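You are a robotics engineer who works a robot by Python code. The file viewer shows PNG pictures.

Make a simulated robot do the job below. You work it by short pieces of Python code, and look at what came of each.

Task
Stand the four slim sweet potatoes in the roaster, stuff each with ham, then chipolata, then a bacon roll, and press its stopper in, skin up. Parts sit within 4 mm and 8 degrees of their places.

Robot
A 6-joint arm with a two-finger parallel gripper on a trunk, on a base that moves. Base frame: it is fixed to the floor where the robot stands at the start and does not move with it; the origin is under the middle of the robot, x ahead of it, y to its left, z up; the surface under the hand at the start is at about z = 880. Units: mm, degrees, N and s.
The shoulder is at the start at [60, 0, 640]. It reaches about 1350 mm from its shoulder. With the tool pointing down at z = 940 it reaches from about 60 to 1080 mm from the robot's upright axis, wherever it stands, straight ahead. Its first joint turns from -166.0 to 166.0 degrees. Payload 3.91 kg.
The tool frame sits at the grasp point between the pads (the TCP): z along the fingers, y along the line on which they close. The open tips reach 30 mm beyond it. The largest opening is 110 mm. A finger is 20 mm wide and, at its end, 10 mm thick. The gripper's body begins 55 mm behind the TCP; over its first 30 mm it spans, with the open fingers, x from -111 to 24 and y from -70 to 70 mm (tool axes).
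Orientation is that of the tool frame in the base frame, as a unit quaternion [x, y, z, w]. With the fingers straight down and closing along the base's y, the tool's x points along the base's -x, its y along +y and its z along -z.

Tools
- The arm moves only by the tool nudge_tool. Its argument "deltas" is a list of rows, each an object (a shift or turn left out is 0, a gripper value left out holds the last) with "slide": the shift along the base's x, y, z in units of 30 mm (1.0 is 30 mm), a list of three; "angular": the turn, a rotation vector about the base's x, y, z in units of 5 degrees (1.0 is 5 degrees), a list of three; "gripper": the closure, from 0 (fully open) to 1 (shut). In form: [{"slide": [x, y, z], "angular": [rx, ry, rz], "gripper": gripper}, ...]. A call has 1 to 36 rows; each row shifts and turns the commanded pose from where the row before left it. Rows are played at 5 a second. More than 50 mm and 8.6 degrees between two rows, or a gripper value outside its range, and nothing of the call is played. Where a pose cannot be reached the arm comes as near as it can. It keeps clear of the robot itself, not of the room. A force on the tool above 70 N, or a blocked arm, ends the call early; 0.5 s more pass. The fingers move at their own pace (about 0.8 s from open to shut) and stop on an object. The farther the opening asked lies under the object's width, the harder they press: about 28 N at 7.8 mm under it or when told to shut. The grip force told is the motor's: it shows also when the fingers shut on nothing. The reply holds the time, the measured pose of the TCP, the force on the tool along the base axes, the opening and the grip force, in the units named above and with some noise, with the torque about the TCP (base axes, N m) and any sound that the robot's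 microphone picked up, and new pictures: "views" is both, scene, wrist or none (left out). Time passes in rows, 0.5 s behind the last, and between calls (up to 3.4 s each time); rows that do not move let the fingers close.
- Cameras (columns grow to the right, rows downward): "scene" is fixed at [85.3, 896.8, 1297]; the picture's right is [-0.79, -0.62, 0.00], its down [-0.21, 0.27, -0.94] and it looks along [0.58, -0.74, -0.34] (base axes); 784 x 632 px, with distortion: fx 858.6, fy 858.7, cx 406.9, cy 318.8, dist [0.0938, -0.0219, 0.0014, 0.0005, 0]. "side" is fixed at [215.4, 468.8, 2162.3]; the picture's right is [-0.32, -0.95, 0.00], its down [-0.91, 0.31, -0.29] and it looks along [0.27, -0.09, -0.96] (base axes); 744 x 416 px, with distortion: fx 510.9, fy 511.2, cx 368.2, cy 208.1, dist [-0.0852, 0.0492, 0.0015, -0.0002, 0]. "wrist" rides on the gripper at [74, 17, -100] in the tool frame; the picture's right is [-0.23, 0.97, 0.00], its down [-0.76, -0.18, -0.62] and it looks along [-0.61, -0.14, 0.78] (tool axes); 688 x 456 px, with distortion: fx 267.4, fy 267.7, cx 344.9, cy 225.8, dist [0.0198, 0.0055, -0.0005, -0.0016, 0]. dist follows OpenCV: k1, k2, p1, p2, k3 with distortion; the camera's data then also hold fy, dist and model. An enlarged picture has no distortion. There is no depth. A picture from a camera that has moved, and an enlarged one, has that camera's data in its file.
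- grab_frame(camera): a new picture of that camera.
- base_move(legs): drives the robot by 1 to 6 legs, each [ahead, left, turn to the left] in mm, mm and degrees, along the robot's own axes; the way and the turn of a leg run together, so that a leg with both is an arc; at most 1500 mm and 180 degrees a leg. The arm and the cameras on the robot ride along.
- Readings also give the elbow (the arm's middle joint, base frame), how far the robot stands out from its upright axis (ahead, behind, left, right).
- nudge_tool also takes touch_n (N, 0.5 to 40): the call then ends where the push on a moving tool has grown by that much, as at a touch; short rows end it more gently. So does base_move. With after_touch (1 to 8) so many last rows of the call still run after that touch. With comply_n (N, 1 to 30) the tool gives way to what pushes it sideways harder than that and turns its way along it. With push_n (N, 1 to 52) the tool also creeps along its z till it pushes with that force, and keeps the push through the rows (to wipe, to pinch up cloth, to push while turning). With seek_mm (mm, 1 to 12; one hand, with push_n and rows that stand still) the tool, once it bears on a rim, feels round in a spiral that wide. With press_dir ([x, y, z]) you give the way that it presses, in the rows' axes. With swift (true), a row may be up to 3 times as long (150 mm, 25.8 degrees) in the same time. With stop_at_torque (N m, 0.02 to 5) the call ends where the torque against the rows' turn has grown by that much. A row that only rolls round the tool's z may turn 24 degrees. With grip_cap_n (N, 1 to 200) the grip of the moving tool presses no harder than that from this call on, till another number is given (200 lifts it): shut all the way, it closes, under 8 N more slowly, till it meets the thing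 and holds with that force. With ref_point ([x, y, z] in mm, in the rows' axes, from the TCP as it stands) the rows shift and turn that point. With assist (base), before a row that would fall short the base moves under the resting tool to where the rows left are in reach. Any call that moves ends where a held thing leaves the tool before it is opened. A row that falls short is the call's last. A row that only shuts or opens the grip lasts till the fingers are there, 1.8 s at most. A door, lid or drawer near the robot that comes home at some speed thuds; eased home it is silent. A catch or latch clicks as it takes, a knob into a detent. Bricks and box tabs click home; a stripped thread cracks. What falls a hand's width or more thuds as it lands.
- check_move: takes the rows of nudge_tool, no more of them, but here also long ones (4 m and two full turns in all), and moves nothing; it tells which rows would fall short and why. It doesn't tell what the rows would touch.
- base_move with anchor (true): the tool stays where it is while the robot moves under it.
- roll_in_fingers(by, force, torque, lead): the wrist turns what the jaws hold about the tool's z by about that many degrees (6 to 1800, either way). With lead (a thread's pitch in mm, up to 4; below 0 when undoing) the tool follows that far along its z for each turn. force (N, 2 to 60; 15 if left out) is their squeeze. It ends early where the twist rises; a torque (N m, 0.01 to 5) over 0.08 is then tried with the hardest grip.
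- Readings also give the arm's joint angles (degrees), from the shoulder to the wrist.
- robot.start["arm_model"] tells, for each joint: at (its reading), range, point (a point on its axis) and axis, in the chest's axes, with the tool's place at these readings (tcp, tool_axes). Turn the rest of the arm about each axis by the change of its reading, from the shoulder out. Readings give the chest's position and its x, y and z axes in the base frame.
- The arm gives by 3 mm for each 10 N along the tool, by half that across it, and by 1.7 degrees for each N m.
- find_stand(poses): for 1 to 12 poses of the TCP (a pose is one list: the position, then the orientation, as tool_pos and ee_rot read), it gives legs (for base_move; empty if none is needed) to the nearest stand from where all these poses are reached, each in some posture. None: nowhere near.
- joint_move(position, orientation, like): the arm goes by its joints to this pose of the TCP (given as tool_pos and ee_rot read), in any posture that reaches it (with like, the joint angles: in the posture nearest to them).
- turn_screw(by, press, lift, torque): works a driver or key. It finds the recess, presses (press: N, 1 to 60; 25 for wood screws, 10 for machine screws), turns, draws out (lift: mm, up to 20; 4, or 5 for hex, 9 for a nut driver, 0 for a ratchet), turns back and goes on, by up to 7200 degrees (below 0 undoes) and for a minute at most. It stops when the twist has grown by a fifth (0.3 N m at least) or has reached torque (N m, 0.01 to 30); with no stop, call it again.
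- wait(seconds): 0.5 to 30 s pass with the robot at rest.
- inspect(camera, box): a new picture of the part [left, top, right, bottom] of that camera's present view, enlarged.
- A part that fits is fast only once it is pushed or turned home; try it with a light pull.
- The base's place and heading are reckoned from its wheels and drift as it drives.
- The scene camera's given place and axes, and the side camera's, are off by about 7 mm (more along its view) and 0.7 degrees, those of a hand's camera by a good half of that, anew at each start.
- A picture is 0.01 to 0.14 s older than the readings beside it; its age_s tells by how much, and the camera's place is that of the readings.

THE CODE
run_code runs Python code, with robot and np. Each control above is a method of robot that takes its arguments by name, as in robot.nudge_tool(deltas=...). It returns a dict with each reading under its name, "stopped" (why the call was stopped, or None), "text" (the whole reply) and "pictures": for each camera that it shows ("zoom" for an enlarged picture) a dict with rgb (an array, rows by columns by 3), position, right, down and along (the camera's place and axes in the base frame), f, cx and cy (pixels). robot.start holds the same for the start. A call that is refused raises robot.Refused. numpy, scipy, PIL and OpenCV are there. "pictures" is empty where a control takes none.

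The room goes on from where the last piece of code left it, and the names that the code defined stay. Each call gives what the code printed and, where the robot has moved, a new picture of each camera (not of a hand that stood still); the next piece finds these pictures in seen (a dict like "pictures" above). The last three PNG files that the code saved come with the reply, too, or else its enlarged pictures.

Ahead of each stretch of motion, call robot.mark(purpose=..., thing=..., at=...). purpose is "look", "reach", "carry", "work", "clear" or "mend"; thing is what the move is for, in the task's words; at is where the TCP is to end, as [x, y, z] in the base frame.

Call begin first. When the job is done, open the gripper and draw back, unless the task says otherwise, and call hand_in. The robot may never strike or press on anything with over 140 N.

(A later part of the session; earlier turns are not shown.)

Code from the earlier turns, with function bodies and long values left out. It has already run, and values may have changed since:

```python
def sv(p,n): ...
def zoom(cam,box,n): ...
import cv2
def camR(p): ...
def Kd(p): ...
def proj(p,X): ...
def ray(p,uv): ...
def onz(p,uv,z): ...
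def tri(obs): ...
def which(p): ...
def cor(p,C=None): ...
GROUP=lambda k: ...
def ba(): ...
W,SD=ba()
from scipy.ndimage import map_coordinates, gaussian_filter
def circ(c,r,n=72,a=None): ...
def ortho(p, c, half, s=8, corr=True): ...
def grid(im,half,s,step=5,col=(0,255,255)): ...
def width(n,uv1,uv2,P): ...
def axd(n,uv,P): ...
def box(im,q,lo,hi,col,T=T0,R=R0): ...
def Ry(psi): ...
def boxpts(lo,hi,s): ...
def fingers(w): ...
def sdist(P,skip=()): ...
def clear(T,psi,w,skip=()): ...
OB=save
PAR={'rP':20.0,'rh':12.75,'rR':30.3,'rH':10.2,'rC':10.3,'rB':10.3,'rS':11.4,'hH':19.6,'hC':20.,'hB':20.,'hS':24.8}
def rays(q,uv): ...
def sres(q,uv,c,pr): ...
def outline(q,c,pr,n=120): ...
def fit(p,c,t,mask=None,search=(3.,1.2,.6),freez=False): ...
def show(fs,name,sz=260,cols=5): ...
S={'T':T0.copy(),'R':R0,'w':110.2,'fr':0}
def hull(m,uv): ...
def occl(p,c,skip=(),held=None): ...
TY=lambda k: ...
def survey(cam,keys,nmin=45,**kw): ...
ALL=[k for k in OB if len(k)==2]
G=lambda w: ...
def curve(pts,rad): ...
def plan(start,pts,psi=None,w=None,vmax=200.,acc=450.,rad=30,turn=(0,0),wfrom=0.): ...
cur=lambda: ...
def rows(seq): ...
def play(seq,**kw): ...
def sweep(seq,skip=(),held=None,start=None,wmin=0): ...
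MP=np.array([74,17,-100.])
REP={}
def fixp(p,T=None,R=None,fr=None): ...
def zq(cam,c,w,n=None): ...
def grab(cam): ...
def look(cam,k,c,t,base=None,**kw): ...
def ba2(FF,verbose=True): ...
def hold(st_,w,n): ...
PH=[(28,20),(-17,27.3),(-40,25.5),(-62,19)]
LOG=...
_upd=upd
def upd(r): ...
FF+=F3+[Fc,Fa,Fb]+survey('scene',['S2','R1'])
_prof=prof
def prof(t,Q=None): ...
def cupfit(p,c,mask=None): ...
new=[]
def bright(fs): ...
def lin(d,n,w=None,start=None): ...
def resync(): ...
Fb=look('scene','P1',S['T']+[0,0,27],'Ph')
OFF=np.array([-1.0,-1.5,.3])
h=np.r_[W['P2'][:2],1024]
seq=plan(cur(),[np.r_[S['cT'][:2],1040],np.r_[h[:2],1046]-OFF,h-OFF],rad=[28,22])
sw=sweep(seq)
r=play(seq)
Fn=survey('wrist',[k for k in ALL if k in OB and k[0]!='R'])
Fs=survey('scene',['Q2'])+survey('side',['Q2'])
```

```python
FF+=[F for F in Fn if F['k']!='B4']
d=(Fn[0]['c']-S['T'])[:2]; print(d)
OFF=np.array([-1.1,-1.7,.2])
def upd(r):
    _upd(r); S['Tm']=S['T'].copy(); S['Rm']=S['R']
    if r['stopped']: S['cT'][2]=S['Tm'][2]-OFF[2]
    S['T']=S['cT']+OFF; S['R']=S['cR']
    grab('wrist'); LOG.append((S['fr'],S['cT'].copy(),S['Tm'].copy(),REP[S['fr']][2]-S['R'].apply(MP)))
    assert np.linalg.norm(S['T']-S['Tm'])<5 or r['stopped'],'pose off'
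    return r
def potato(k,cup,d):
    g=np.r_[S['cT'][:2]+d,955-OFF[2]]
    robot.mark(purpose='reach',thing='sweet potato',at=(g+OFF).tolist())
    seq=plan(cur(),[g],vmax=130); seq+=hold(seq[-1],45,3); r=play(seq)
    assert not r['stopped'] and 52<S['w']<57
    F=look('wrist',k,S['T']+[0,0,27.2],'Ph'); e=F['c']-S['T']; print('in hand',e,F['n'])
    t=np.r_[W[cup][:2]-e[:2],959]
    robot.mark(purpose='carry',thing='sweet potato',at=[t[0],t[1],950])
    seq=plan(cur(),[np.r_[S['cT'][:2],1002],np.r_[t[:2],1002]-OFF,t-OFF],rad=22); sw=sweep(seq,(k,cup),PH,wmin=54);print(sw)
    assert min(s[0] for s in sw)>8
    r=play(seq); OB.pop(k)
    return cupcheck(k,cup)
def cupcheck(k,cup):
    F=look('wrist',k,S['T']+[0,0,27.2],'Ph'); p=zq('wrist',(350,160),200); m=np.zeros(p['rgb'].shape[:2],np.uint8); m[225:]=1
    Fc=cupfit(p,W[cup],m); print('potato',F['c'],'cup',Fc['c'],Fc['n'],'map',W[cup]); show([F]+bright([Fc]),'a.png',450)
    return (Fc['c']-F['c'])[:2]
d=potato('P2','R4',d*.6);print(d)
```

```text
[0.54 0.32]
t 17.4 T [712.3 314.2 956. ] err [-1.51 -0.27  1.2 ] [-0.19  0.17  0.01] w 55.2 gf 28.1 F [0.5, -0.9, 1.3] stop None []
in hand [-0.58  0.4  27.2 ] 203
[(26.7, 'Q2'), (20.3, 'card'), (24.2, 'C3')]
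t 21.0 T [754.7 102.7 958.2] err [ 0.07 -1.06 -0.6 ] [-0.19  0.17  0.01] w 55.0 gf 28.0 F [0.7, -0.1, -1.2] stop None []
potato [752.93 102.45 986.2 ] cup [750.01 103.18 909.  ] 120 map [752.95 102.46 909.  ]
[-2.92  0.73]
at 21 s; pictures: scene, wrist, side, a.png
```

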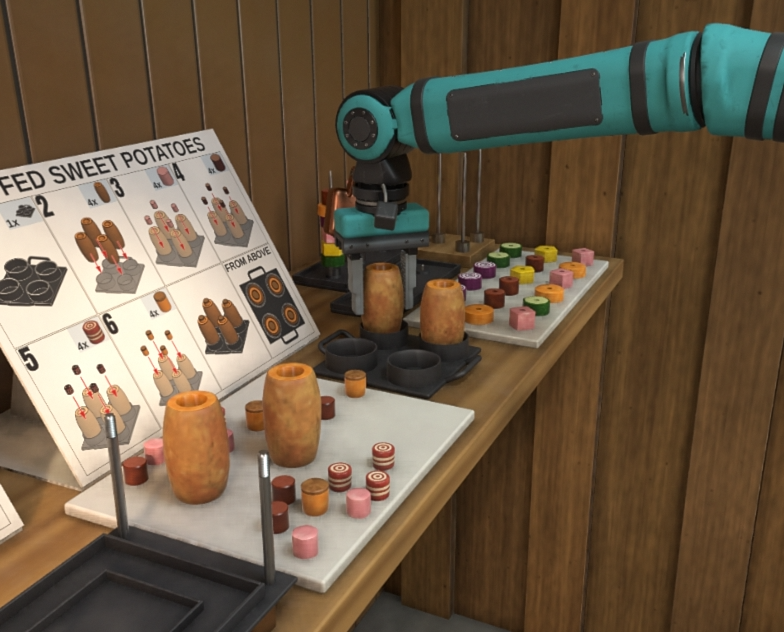

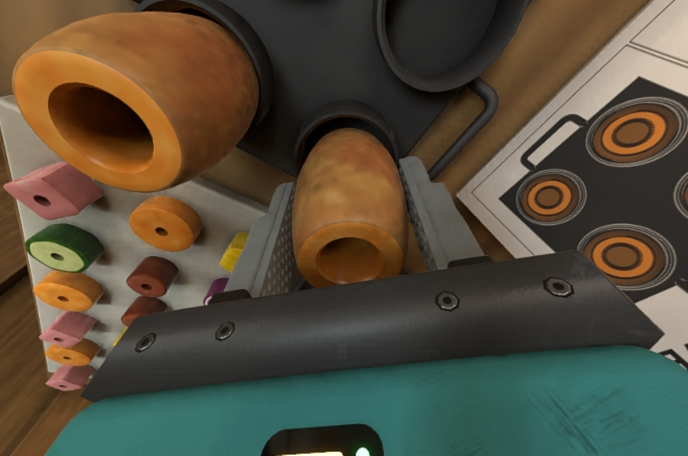

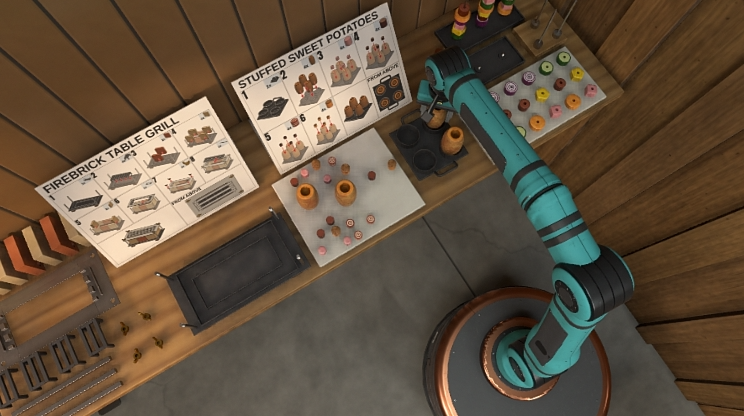

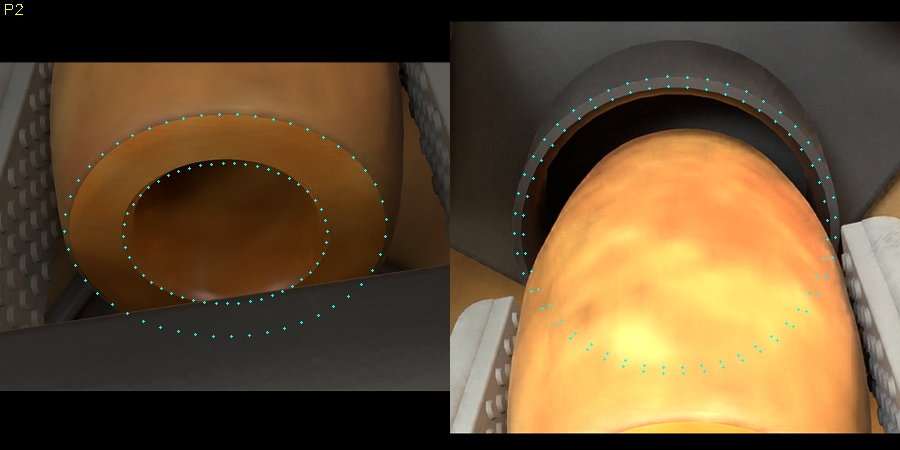

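```python
def setdown(cup,d,nxt=None):
    seq=lin([d[0],d[1],-3],1); seq+=lin([0,0,-4],1,start=seq[-1]); seq+=lin([0,0,-6],4,start=seq[-1])
    r=play(seq,touch_n=3)
    assert r['stopped'] and S['Tm'][2]<953
    robot.mark(purpose='clear',thing='sweet potato',at=S['T'].tolist())
    seq=lin([0,0,-.6],1); seq+=hold(seq[-1],72,2); r=play(seq)
    q='Q'+cup[1]; W[q]=np.r_[W[cup][:2]+d,977.2]; OB[q]=[*W[q],27.6]
    if nxt:
        h=np.r_[W[nxt][:2],1024]
        robot.mark(purpose='reach',thing='sweet potato',at=[h[0],h[1],955])
        seq=plan(cur(),[np.r_[S['cT'][:2],1040],np.r_[h[:2],1046]-OFF,h-OFF],rad=[28,22]); sw=sweep(seq);print(sw)
        assert min(s[0] for s in sw)>4
        r=play(seq)
        Fn=survey('wrist',[nxt]+[k for k in ALL if k in OB and k[0] not in 'RB' and k!=nxt]); Fs=survey('scene',[q])+survey('side',[q]); show(Fn+Fs,'a.png')
        FF.extend(Fn)
        return (Fn[0]['c']-S['T'])[:2]
d=setdown('R4',np.array([-2.3,.6]),'P3');print(d)
```

```text
t 22.7 T [752.6 103.3 949.2] err [ 0.27 -1.06  3.4 ] [-0.19  0.17  0.01] w 55.0 gf 27.6 F [0.1, -0.6, -1.9] stop stopped in row 6: the force on the tool changed by as much as was asked; the commanded pose now lies on the row's line, as far along as the tool got []
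t 23.5 T [752.5 102.9 949. ] err [ 0.17 -1.46  0.6 ] [ 0.08 -0.14  0.01] w 72.1 gf 0.0 F [0.5, 0.0, 0.6] stop None []
[(6.4, 'Q4'), (29.1, 'Q4'), (1000000000.0, None)]
t 26.9 T [ 617.1  395.6 1025.5] err [-1.2  -2.84  1.7 ] [-0.03 -0.11  0.01] w 72.1 gf 0.0 F [-0.2, 0.6, -1.2] stop None []
wrist P3 [616.43 397.5 ] d [-0.78  0.76] 237 0.23
wrist P4 [638.04 491.25] d [-0.72  0.02] 240 0.15
wrist H3 [681.14 428.44] d [-0.87  0.14] 68 0.16
wrist H4 [714.87 480.24] d [-1.2   0.19] 120 0.18
wrist C2 [570.95 454.57] d [-0.41  0.57] 77 0.04
wrist C3 [653.66 315.06] d [-0.98  0.48] 120 0.08
wrist S2 [664.43 255.64] d [-1.48  0.93] 73 0.14
wrist S3 [690.76 375.77] d [-1.34  0.73] 100 0.07
wrist S4 [726.76 445.25] d [-1.52  0.36] 84 0.1
scene Q4 [751.36 103.2 ] d [0.71 0.15] 240 0.11
side Q4 [751.19 103.05] d [ 0.54 -0.01] 224 0.21
[-0.78  0.76]
at 27 s; pictures: scene, wrist, side, a.png
```

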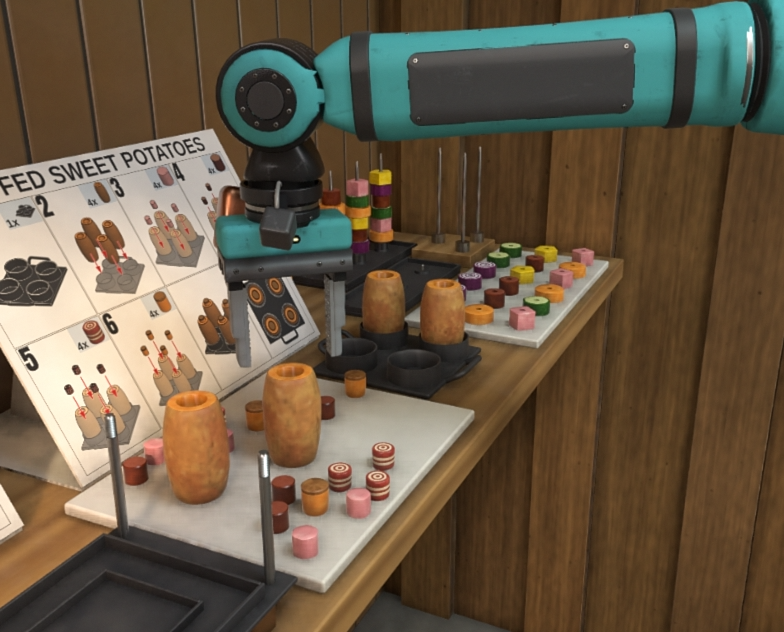

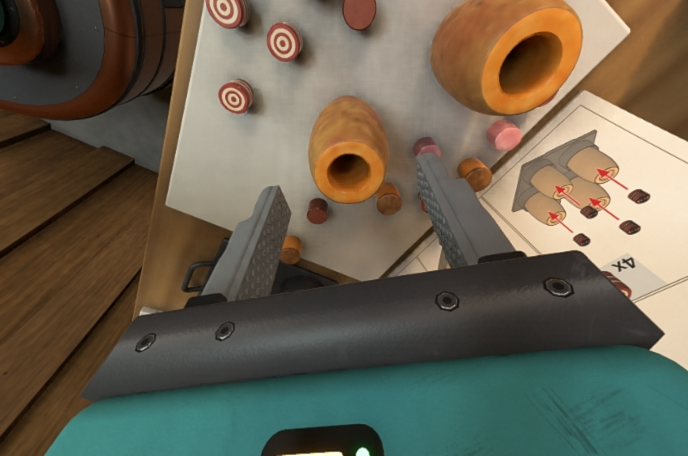

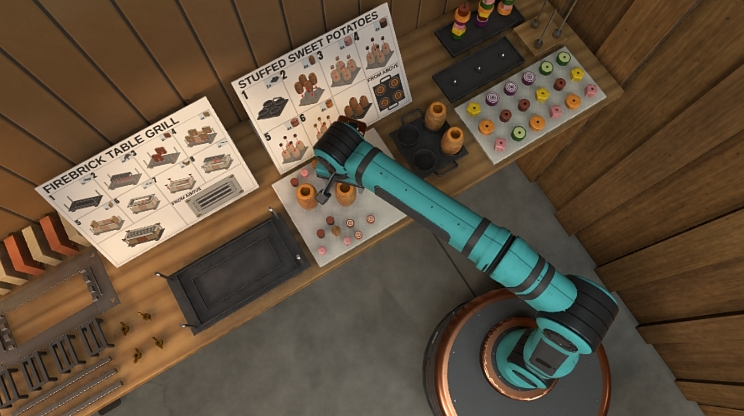

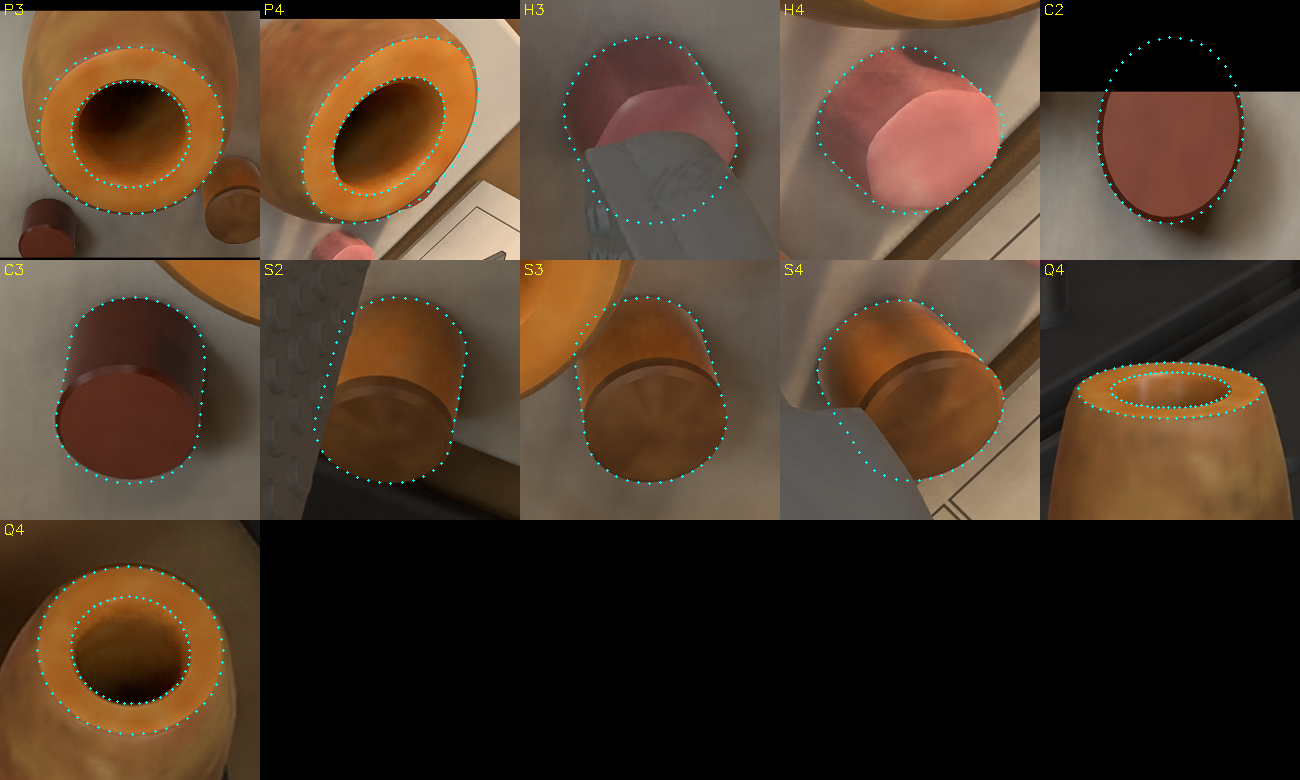

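```python
OFF=np.array([-.8,-1.7,1.0]); W['Q4'][:2]=[751.2,103.1];W['Q2'][:2]=[670.1,85.4]
d=potato('P3','R3',np.array([-.4,.5]));print(d)
```

```text
t 29.2 T [617.5 398.6 955. ] err [-0.4  -0.34  1.  ] [-0.11  0.03  0.01] w 55.1 gf 27.6 F [-0.2, -1.0, -0.7] stop None []
in hand [ 0.47 -0.27 27.2 ] 203
[(24.7, 'P4'), (24.9, 'Q4'), (22.4, 'S2')]
t 32.2 T [733.3 185.2 957.5] err [-1.5  -2.29 -0.5 ] [-0.04  0.25  0.12] w 55.1 gf 27.5 F [-0.2, 0.2, -1.1] stop None []
potato [734.45 185.5  986.2 ] cup [733.38 186.09 909.  ] 114 map [734.48 185.51 909.  ]
[-1.07  0.59]
at 32 s; pictures: scene, wrist, side, a.png
```

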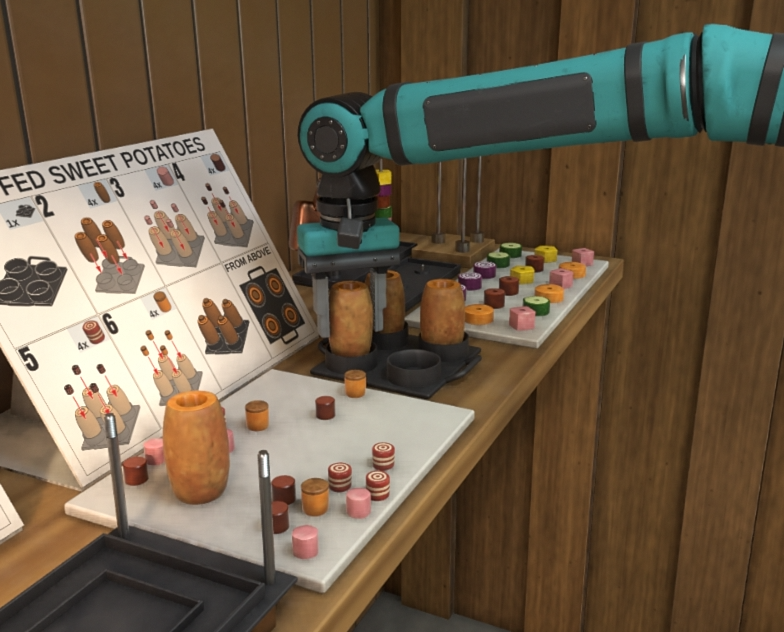

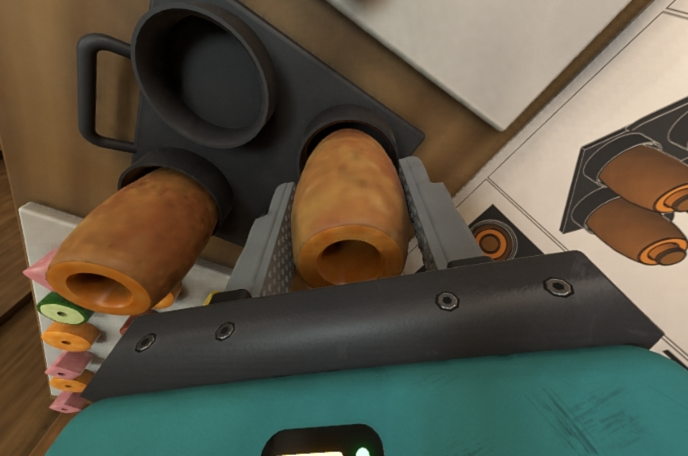

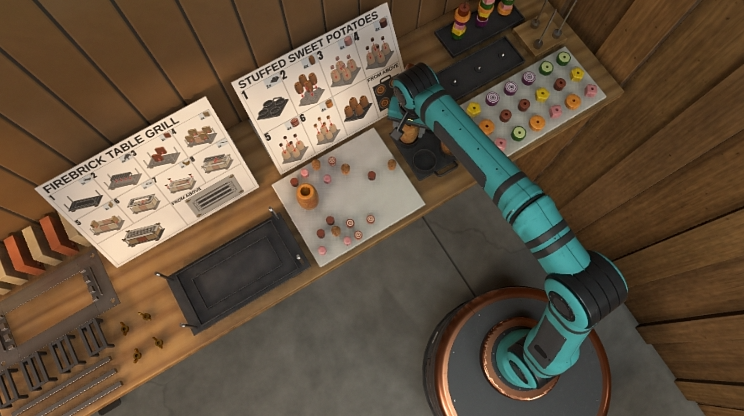

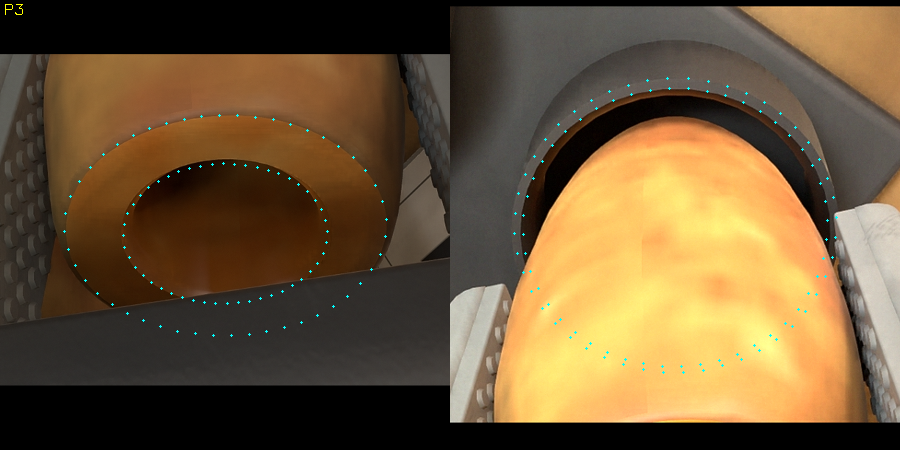

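```python
p=zq('wrist',(205,75),240); Fc=cupfit(p,W['R1']); print('R1',Fc['c']); Fc.update(k='R1',fr=S['fr'],cam='wrist'); FF.append(Fc)
d=setdown('R3',np.array([-1.,.6]),'P4');print(d)
```

```text
R1 [651.29 167.55 909.  ]
t 33.8 T [732.6 187.4 947.8] err [-1.2  -0.69  2.8 ] [-0.08  0.14  0.12] w 55.1 gf 27.3 F [-0.7, 0.4, -0.7] stop stopped in row 6: the force on the tool changed by as much as was asked; the commanded pose now lies on the row's line, as far along as the tool got []
t 34.7 T [732.7 187.6 947.4] err [-1.1  -0.49  1.2 ] [-0.04  0.25  0.12] w 71.8 gf 0.1 F [-0.1, 0.2, -0.1] stop None []
[(6.6, 'Q3'), (17.9, 'Q4'), (1000000000.0, None)]
t 38.8 T [ 638.9  492.2 1025.6] err [-0.66 -0.73  2.6 ] [-0.04  0.25  0.12] w 71.8 gf 0.0 F [-0.2, -0.4, -0.3] stop None []
wrist P4 [638.33 491.73] d [-0.43  0.5 ] 238 0.16
wrist H2 [508.32 429.51] d [1.42 0.95] 112 0.25
wrist H3 [681.14 429.19] d [-0.86  0.89] 63 0.16
wrist H4 [715.3  479.96] d [-0.78 -0.09] 120 0.24
wrist C1 [546.54 487.2 ] d [0.9  0.34] 120 0.11
wrist C2 [571.8  455.09] d [0.43 1.09] 120 0.09
wrist C4 [700.   512.43] d [-0.04 -0.24] 76 0.04
wrist S1 [539.82 449.07] d [0.81 1.15] 120 0.14
wrist S3 [691.09 375.93] d [-1.01  0.89] 120 0.12
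wrist S4 [727.27 445.16] d [-1.01  0.28] 120 0.14
scene Q3 [733.17 187.03] d [-0.31  0.91] 240 0.08
side Q3 [733.2  187.21] d [-0.28  1.09] 233 0.21
[-0.43  0.5 ]
at 39 s; pictures: scene, wrist, side, a.png
```

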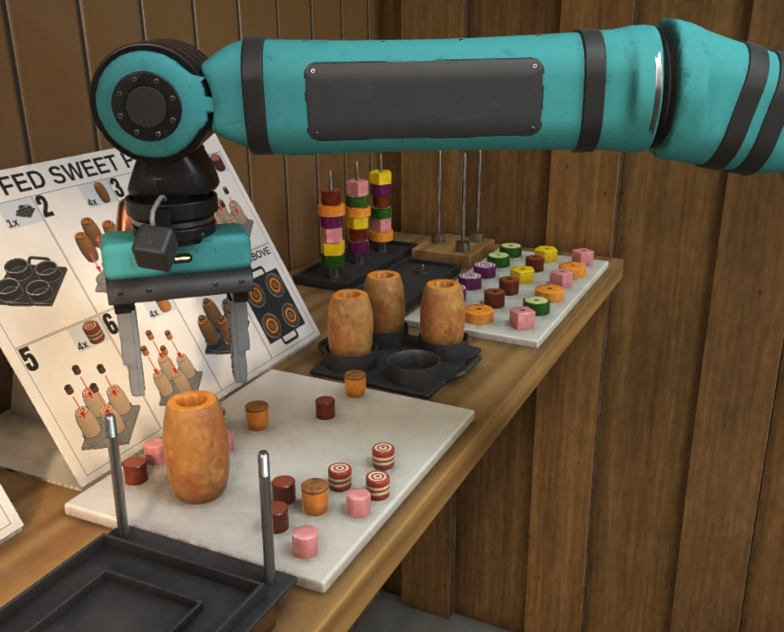

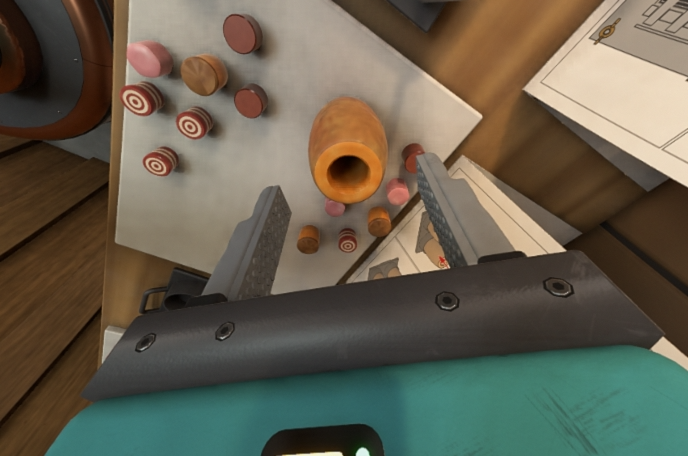

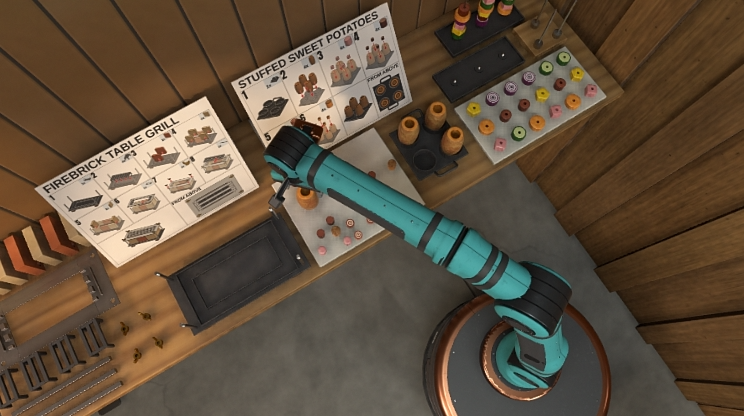

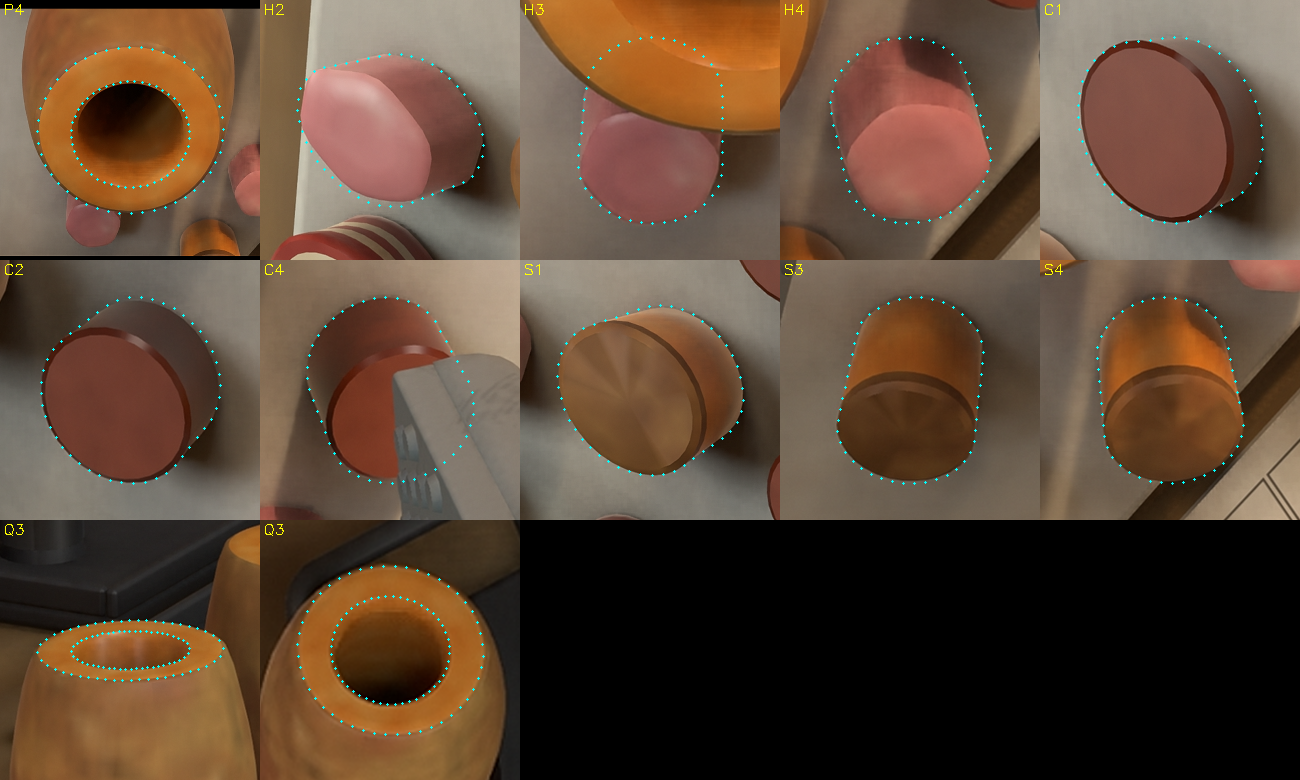

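```python
W['Q3'][:2]=[733.2,187.1]
b=grab('wrist'); BP={k:(zq('wrist',proj(cor(b),W[k])[0],115),S['fr']) for k in ['B1','B2','B3','B4']}
sv(np.hstack([grid(ortho(BP[k][0],W[k]-[0,0,1.4],15,10),15,10) for k in BP]),'b.png')
OFF=np.array([-.9,-1.3,1.8])
d=potato('P4','R1',np.array([0,.2]));print(d)
```

```text
t 41.2 T [638.7 491.4 955.5] err [-0.86 -1.73  2.3 ] [-0.15  0.28  0.12] w 54.2 gf 26.9 F [-0.5, -0.1, 0.2] stop None []
in hand [-0.94  1.14 27.2 ] 206
[(22.4, 'Q3'), (17.0, 'Q4'), (21.7, 'S2')]
t 44.7 T [654.  166.7 961. ] err [ 0.54 -0.67  3.8 ] [-0.01  0.36  0.12] w 54.2 gf 27.4 F [-1.5, 0.4, -1.1] stop None []
potato [651.74 167.13 986.2 ] cup [649.21 170.06 909.  ] 126 map [651.62 167.21 909.  ]
[-2.54  2.93]
at 45 s; pictures: scene, wrist, side, b.png, a.png
```

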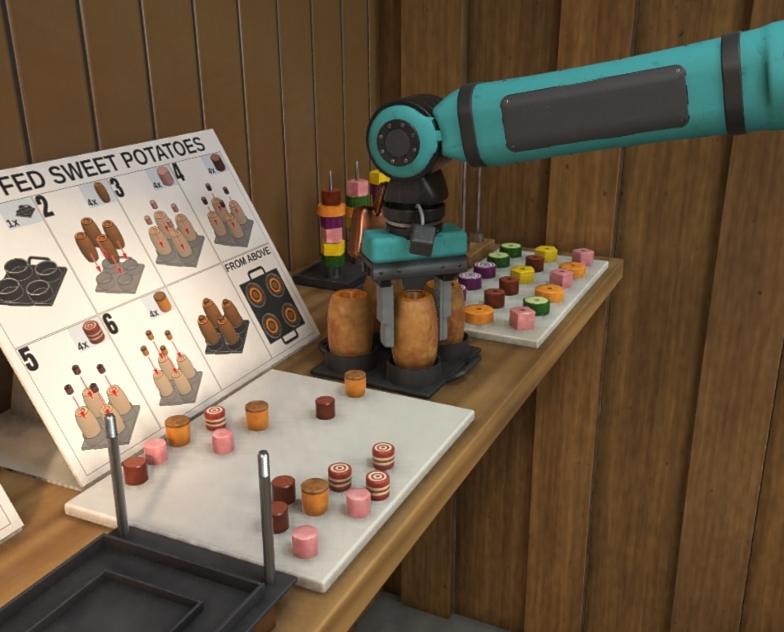

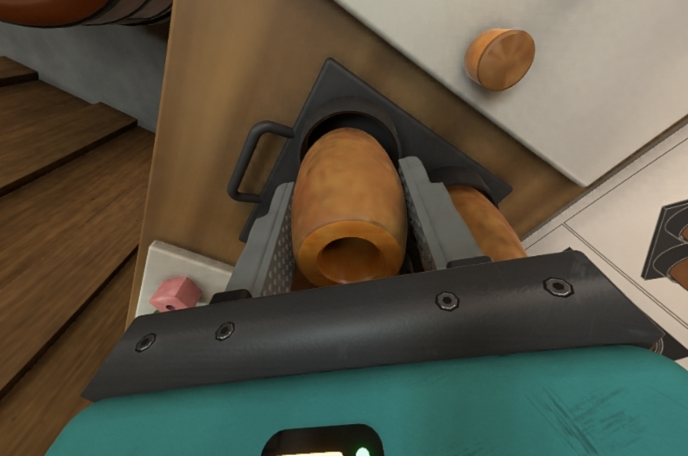

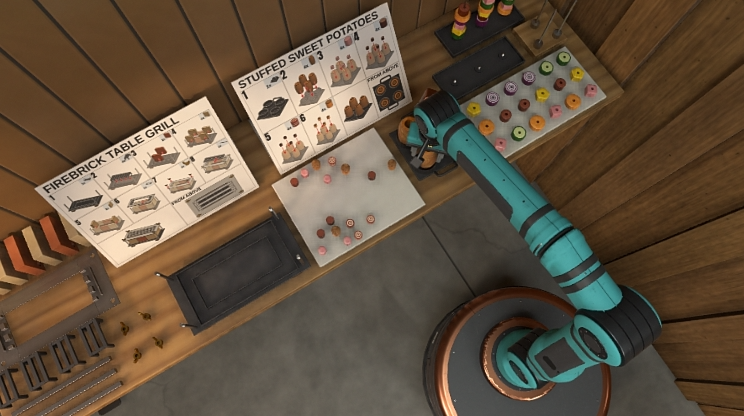

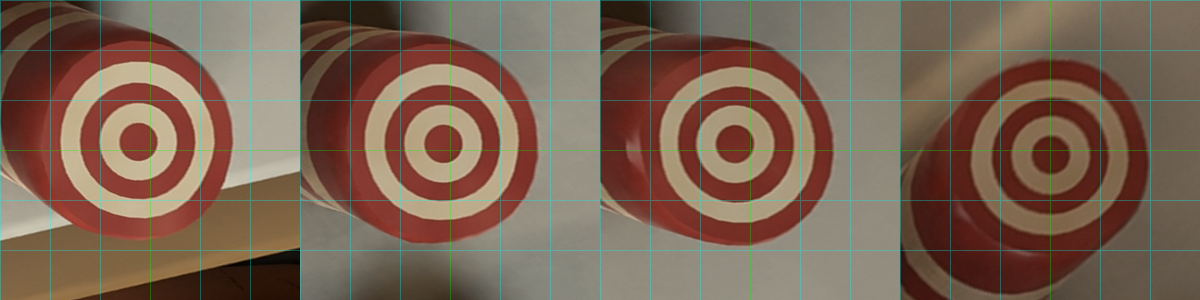

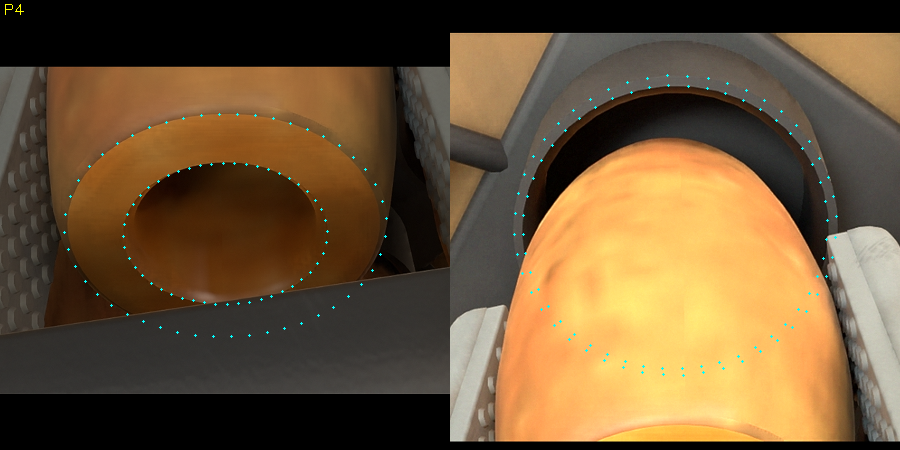

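```python
F=look('wrist','P4',S['T']+[0,0,26],'Ph',freez=True); print('in hand',F['c']-S['T'],F['rms'])
F2=look('wrist','S2',W['S2'],'S'); print('S2',F2['c']-W['S2'])
F3=look('scene','P4',S['T']+[0,0,28],'Ph'); print('scene',F3['c'])
p=zq('scene',proj(cor(grab('scene')),S['T']-[0,0,20])[0],150); im=np.clip(p['rgb']*1.6,0,255).astype(np.uint8); q=cor(p)
for u in proj(q,circ(W['R1'],30.66)): cv2.circle(im,(int(u[0]),int(u[1])),1,(0,255,255),-1)
for u in proj(q,S['T']+S['R'].apply([[10,28,30],[10,-28,30]])): cv2.circle(im,(int(u[0]),int(u[1])),2,(255,0,0),-1)
sv(im,'b.png'); show([F,F2,F3],'a.png',400); print(q['f']/np.linalg.norm(S['T']-q['position']))
```

```text
in hand [-0.67  0.88 26.95] 0.09955936056875589
S2 [-1.14  0.33  0.  ]
scene [653.84 165.23 987.  ]
4.53105028037467
at 45 s; pictures: b.png, a.png
```

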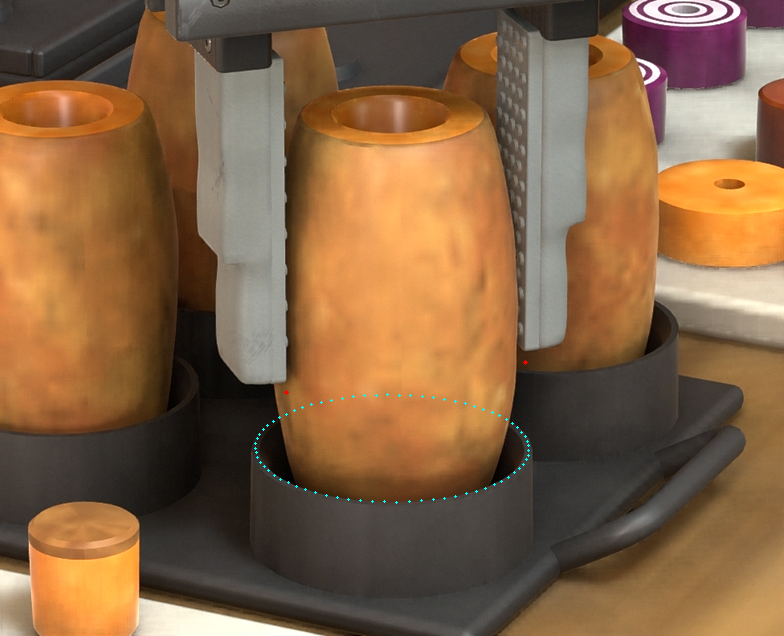

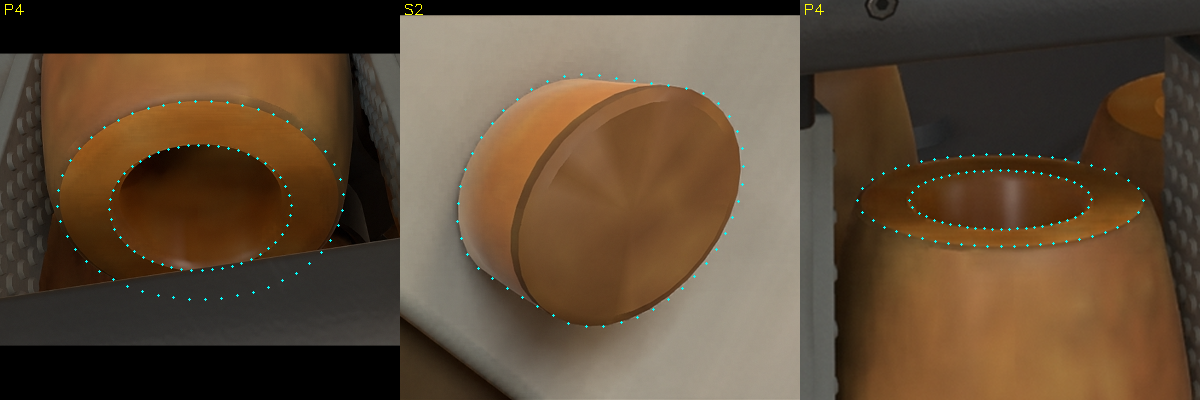

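```python
for l in LOG: print(l[0],l[1],l[2]-l[1],l[3]-l[2])
d=np.array([-1.7,2.4])
seq=lin([d[0],d[1],-3],1); seq+=lin([0,0,-4.5],1,start=seq[-1]); seq+=lin([0,0,-7.5],5,start=seq[-1])
r=play(seq,touch_n=3)
assert r['stopped'] and S['Tm'][2]<953
robot.mark(purpose='clear',thing='sweet potato',at=S['T'].tolist())
seq=lin([0,0,-.6],1); seq+=hold(seq[-1],70,2); r=play(seq)
W['Q1']=np.r_[W['R1'][:2],977.2]; OB['Q1']=[*W['Q1'],27.6]
def upd(r):
    _upd(r); S['Tm']=S['T'].copy(); S['Rm']=S['R']
    p=robot.grab_frame(camera='wrist')['pictures']['wrist']; Tr=np.array(p['position'])-S['R'].apply(MP+[0,0,-1.])
    m=.65*S['Tm']+.35*Tr
    if r['stopped']: S['cT'][2]=m[2]-OFF[2]
    far=np.linalg.norm(S['cT']-LOG[-1][1])>60
    assert np.linalg.norm(S['cT']+OFF-m)<6,'pose off'
    OFF[:]+=np.array([.45,.45,.8] if far else [.25,.25,.4])*(m-S['cT']-OFF)
    S['T']=S['cT']+OFF
    grab('wrist'); LOG.append((S['fr'],S['cT'].copy(),S['Tm'].copy(),Tr))
    return r
h=np.r_[W['H3'][:2],W['H3'][2]+44]
robot.mark(purpose='reach',thing='ham',at=[h[0],h[1],W['H3'][2]+20])
seq=plan(cur(),[np.r_[S['cT'][:2],1042],np.r_[h[:2],1000]-OFF,h-OFF],-70,33,rad=[28,35],turn=(90,30),wfrom=110); sw=sweep(seq);print(sw)
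assert min(s[0] for s in sw)>4
r=play(seq)
Fn=survey('wrist',['H3']+[k for k in ALL if k in OB and k[0] not in 'RB' and k!='H3']); Fs=survey('scene',['Q1','Q2','Q3','Q4'])+survey('side',['Q1','Q2','Q3','Q4']); show(Fn+Fs,'a.png')
```

```text
0 [ 647.9  196.8 1180.5] [0. 0. 0.] [0.53 0.85 1.05]
1 [ 596.2  279.  1030. ] [-1.2 -0.8  0.5] [ 0.81 -2.15  1.3 ]
2 [596.43 280.1  954.6 ] [-1.43 -1.7  -0.3 ] [0.85 0.15 1.27]
3 [670.26  87.64 960.9 ] [-1.16 -2.74  1.1 ] [-0.74 -0.24  0.97]
4 [670.26  87.14 944.9 ] [-0.66 -1.64  5.9 ] [-0.38  1.   -0.43]
5 [670.26  87.14 949.5 ] [-1.16 -1.14 -0.5 ] [ 1.42 -1.2   0.67]
6 [ 713.49  314.27 1023.7 ] [ 0.41 -2.47  0.1 ] [-1.93 -1.79  0.84]
7 [713.81 314.47 954.8 ] [-1.51 -0.27  1.2 ] [ 1.4  -1.36  0.  ]
8 [754.63 103.76 958.8 ] [ 0.07 -1.06 -0.6 ] [1.   0.44 2.6 ]
9 [752.33 104.36 949.  ] [ 0.27 -1.06  0.2 ] [-0.3   0.44  2.3 ]
10 [752.33 104.36 948.4 ] [ 0.17 -1.46  0.6 ] [-0.3   0.04  1.6 ]
11 [ 618.3   398.44 1023.8 ] [-1.2  -2.84  1.7 ] [0.2  0.04 0.7 ]
12 [617.9  398.94 954.  ] [-0.4  -0.34  1.  ] [ 1.   -1.56  0.5 ]
13 [734.8  187.49 958.  ] [-1.5  -2.29 -0.5 ] [0.6  1.04 1.9 ]
14 [733.8  188.09 946.8 ] [-1.2  -0.69  1.  ] [ 1.9  -0.76  2.6 ]
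15 [733.8  188.09 946.2 ] [-1.1  -0.49  1.2 ] [ 2.   -0.66  2.6 ]
16 [ 639.56  492.93 1023.  ] [-0.66 -0.73  2.6 ] [ 0.2  -1.16  2.2 ]
17 [639.56 493.13 953.2 ] [-0.86 -1.73  2.3 ] [1.6  1.24 2.  ]
18 [653.46 167.37 957.2 ] [ 0.54 -0.67  3.8 ] [-0.8  -0.66  1.5 ]
t 46.4 T [651.1 167.6 951. ] err [-0.66 -2.17  8.8 ] [-0.26  0.32  0.12] w 54.2 gf 27.1 F [0.3, -0.1, -1.3] stop stopped in row 6: the force on the tool changed by as much as was asked; the commanded pose now lies on the row's line, as far along as the tool got []
t 48.0 T [650.9 167.9 950.4] err [-0.86 -1.87  1.8 ] [ 0.08 -0.14  0.01] w 70.6 gf 0.0 F [0.4, 1.0, 0.4] stop None []
[(5.2, 'Q1'), (11.4, 'Q4'), (1000000000.0, None)]
t 51.2 T [681.5 429.8 954.5] err [-1.41  0.2   1.51] [-0.09  0.07 -0.05] w 33.4 gf 0.0 F [-0.5, -0.4, 0.5] stop None []
wrist H3 [682.28 428.7 ] d [0.27 0.4 ] 120 0.14
wrist H2 [507.38 428.95] d [0.47 0.39] 71 0.11
wrist H4 [716.51 480.52] d [0.44 0.47] 120 0.2
wrist C2 [571.59 454.58] d [0.23 0.58] 120 0.12
wrist S1 [539.42 448.71] d [0.41 0.79] 105 0.08
wrist S3 [692.22 375.36] d [0.12 0.32] 120 0.07
wrist S4 [728.7  445.22] d [0.41 0.33] 120 0.08
scene Q1 [651.69 167.61] d [0.07 0.4 ] 240 0.06
scene Q2 [670.13  85.81] d [0.03 0.41] 240 0.09
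scene Q3 [733.18 187.05] d [-0.02 -0.05] 240 0.07
scene Q4 [751.37 103.25] d [0.17 0.15] 240 0.12
side Q1 [651.62 167.54] d [0.   0.33] 237 0.2
side Q2 [670.03  85.37] d [-0.07 -0.03] 232 0.19
side Q3 [733.19 187.22] d [-0.01  0.12] 231 0.21
side Q4 [751.21 103.06] d [ 0.01 -0.04] 230 0.2
at 51 s; pictures: scene, wrist, side, a.png
```

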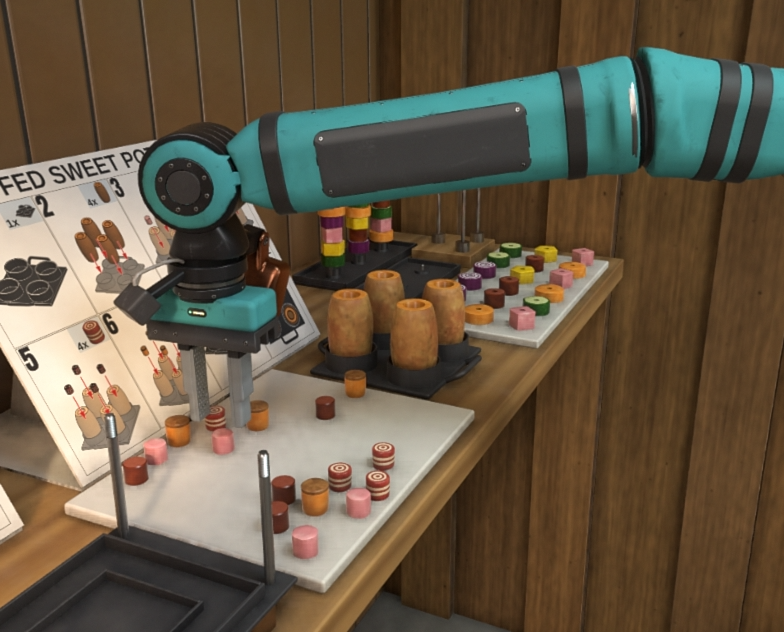

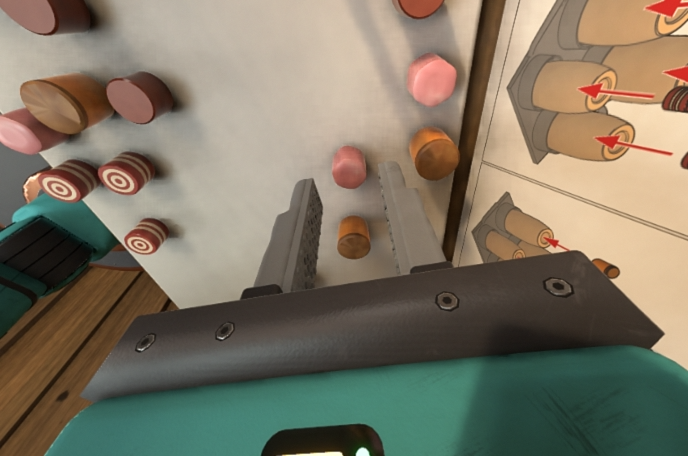

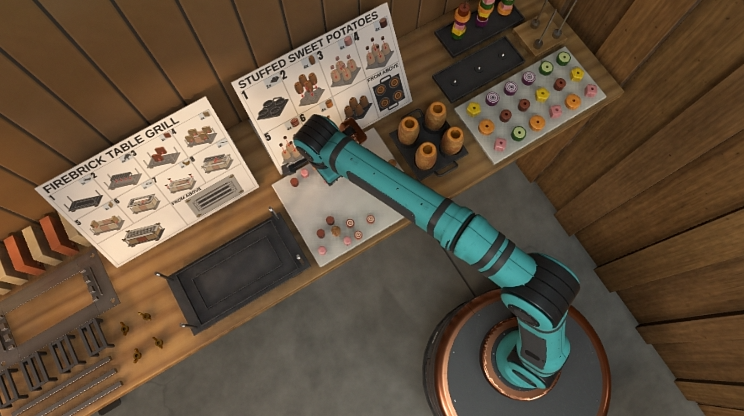

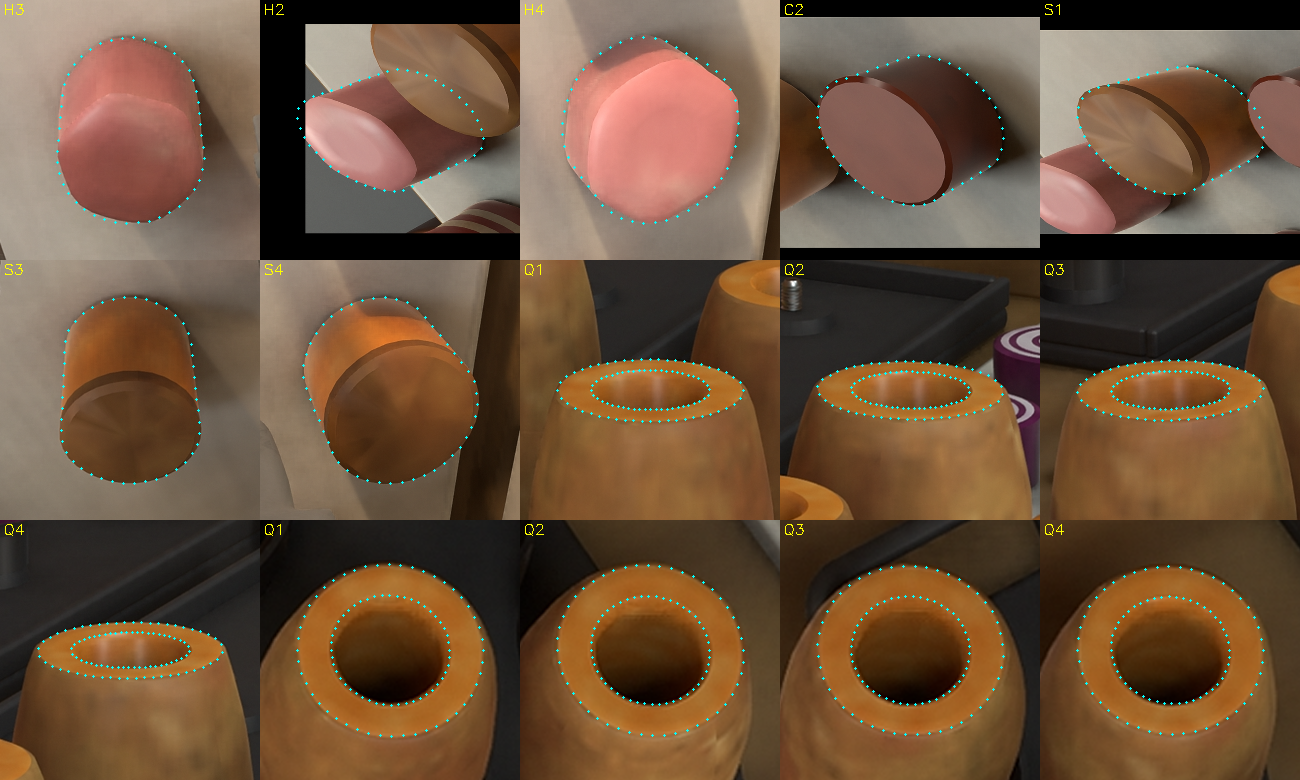

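```python
W['Q1'][:2]=[651.6,167.6]
for k in ['Q1','Q2','Q3','Q4']: OB[k][:2]=W[k][:2]
_prof2=prof
def prof(t,Q=None):
    if t=='b': return np.array([[0,7.75]])
    if t=='c': return np.array([[0,3.87]])
    return _prof2(t,Q)
DEP={'H':10.,'C':10.5,'B':10.5,'S':9.5}
HELD={}
def pick(k,d,wg=14):
    t=k[0]; g=np.r_[S['cT'][:2]+d,W[k][2]+30-DEP[t]-OFF[2]]
    robot.mark(purpose='reach',thing=NAME[t],at=(g+OFF).tolist())
    seq=plan(cur(),[g],vmax=70); sw=sweep(seq,(k,)); print(sw); assert min(s[0] for s in sw)>2.5
    seq+=hold(seq[-1],wg,2); r=play(seq)
    assert not r['stopped'] and 17<S['w']<25
    F=look('wrist',k,np.r_[S['T'][:2],W[k][2]],t); e=S['R'].inv().apply(F['c']-S['T']); print('in hand',e,F['n'],F['rms'])
    HELD.update(k=k,e=e,F=F); OB.pop(k)
NAME={'H':'ham','C':'chipolata','B':'bacon roll','S':'stopper'}
def carry(q,psi=None,zc=1044):
    k=HELD['k'];t=k[0];e=HELD['e'];hh=PAR['h'+t]; psi=S['psi'] if psi is None else psi
    tg=np.r_[W[q][:2]-Ry(psi).apply(e)[:2],W[q][2]+e[2]+hh+6]
    robot.mark(purpose='carry',thing=NAME[t],at=[tg[0],tg[1],W[q][2]+32])
    a=S['T']; u=tg[:2]-a[:2]; L=np.linalg.norm(u); hd=[(-e[2],PAR['r'+t]),(-e[2]-hh,PAR['r'+t])]
    for z1 in (975,990,1005,1020,1035,1050):
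        f=np.clip((a[1]-235)/(a[1]-tg[1]),0,1); mid=[np.r_[a[:2]+u*f,zc]-OFF] if 50<f*L<L-50 else []
        seq=plan(cur(),[np.r_[a[:2],z1]-OFF]+mid+[np.r_[tg[:2],zc]-OFF,tg-OFF],psi,rad=[min(35,z1-a[2]-18)]+[60]*len(mid)+[24],turn=(40,20))
        sw=sweep(seq[3:-3],(),hd,start=seq[2],wmin=21)
        if min(s[0] for s in sw if s[1][0] in 'Qcp' or s[0]>12 or 1)>11: break
    print(z1,len(seq),sw); assert min(s[0] for s in sw)>7
    r=play(seq); assert 17<S['w']<25 and not r['stopped']
    return align(q)
def align(q):
    k=HELD['k'];t=k[0]; F=look('wrist',k,S['T']+S['R'].apply(HELD['e']),t,search=(1.5,.9,.5)); c=F['c']; print('in hand',S['R'].inv().apply(c-S['T']),F['n'])
    Fq=look('wrist',q,W[q],'Ph',held=(c,PAR['r'+t],PAR['h'+t])); Fz=fit(Fq['p'],Fq['c'],'Ph',occl(Fq['p'],Fq['c'],(q,),(c,PAR['r'+t],PAR['h'+t])),freez=True,search=(1.,.6))
    print('hole-map',Fq['c']-W[q],Fq['n'],round(Fq['rms'],2),'free z',Fz['c']-W[q])
    show([HELD['F'],F,Fq],'a.png',400)
    sv(zq('scene',proj(cor(grab('scene')),S['T']-[0,0,30])[0],131),'b.png')
    return (Fq['c']-c)[:2]
pick('H3',(Fn[0]['c']-S['T'])[:2])
d=carry('Q4');print(d)
```

```text
[(9.4, 'S4'), (49.8, 'card'), (1000000000.0, None)]
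t 53.3 T [681.9 430.4 929.5] err [-1.27  0.97  0.44] [-0.04 -0.25 -0.05] w 19.6 gf 16.5 F [0.7, 0.1, 0.2] stop None []
in hand [-0.87 -0.06 19.43] 61 0.17963693232619077
975 14 [(31.6, 'Q3'), (67.0, 'Q3'), (22.8, 'Q3')]
t 56.6 T [ 751.6  104.7 1020.9] err [-0.17  0.36  0.05] [-0.04 -0.25 -0.05] w 19.6 gf 17.3 F [-0.1, -0.1, -0.1] stop None []
in hand [-0.81  0.04 19.43] 61
hole-map [-1.04  0.74  0.  ] 103 0.21 free z [-0.99  1.49  1.89]
[-1.59  0.73]
at 57 s; pictures: scene, wrist, side, a.png, b.png
```

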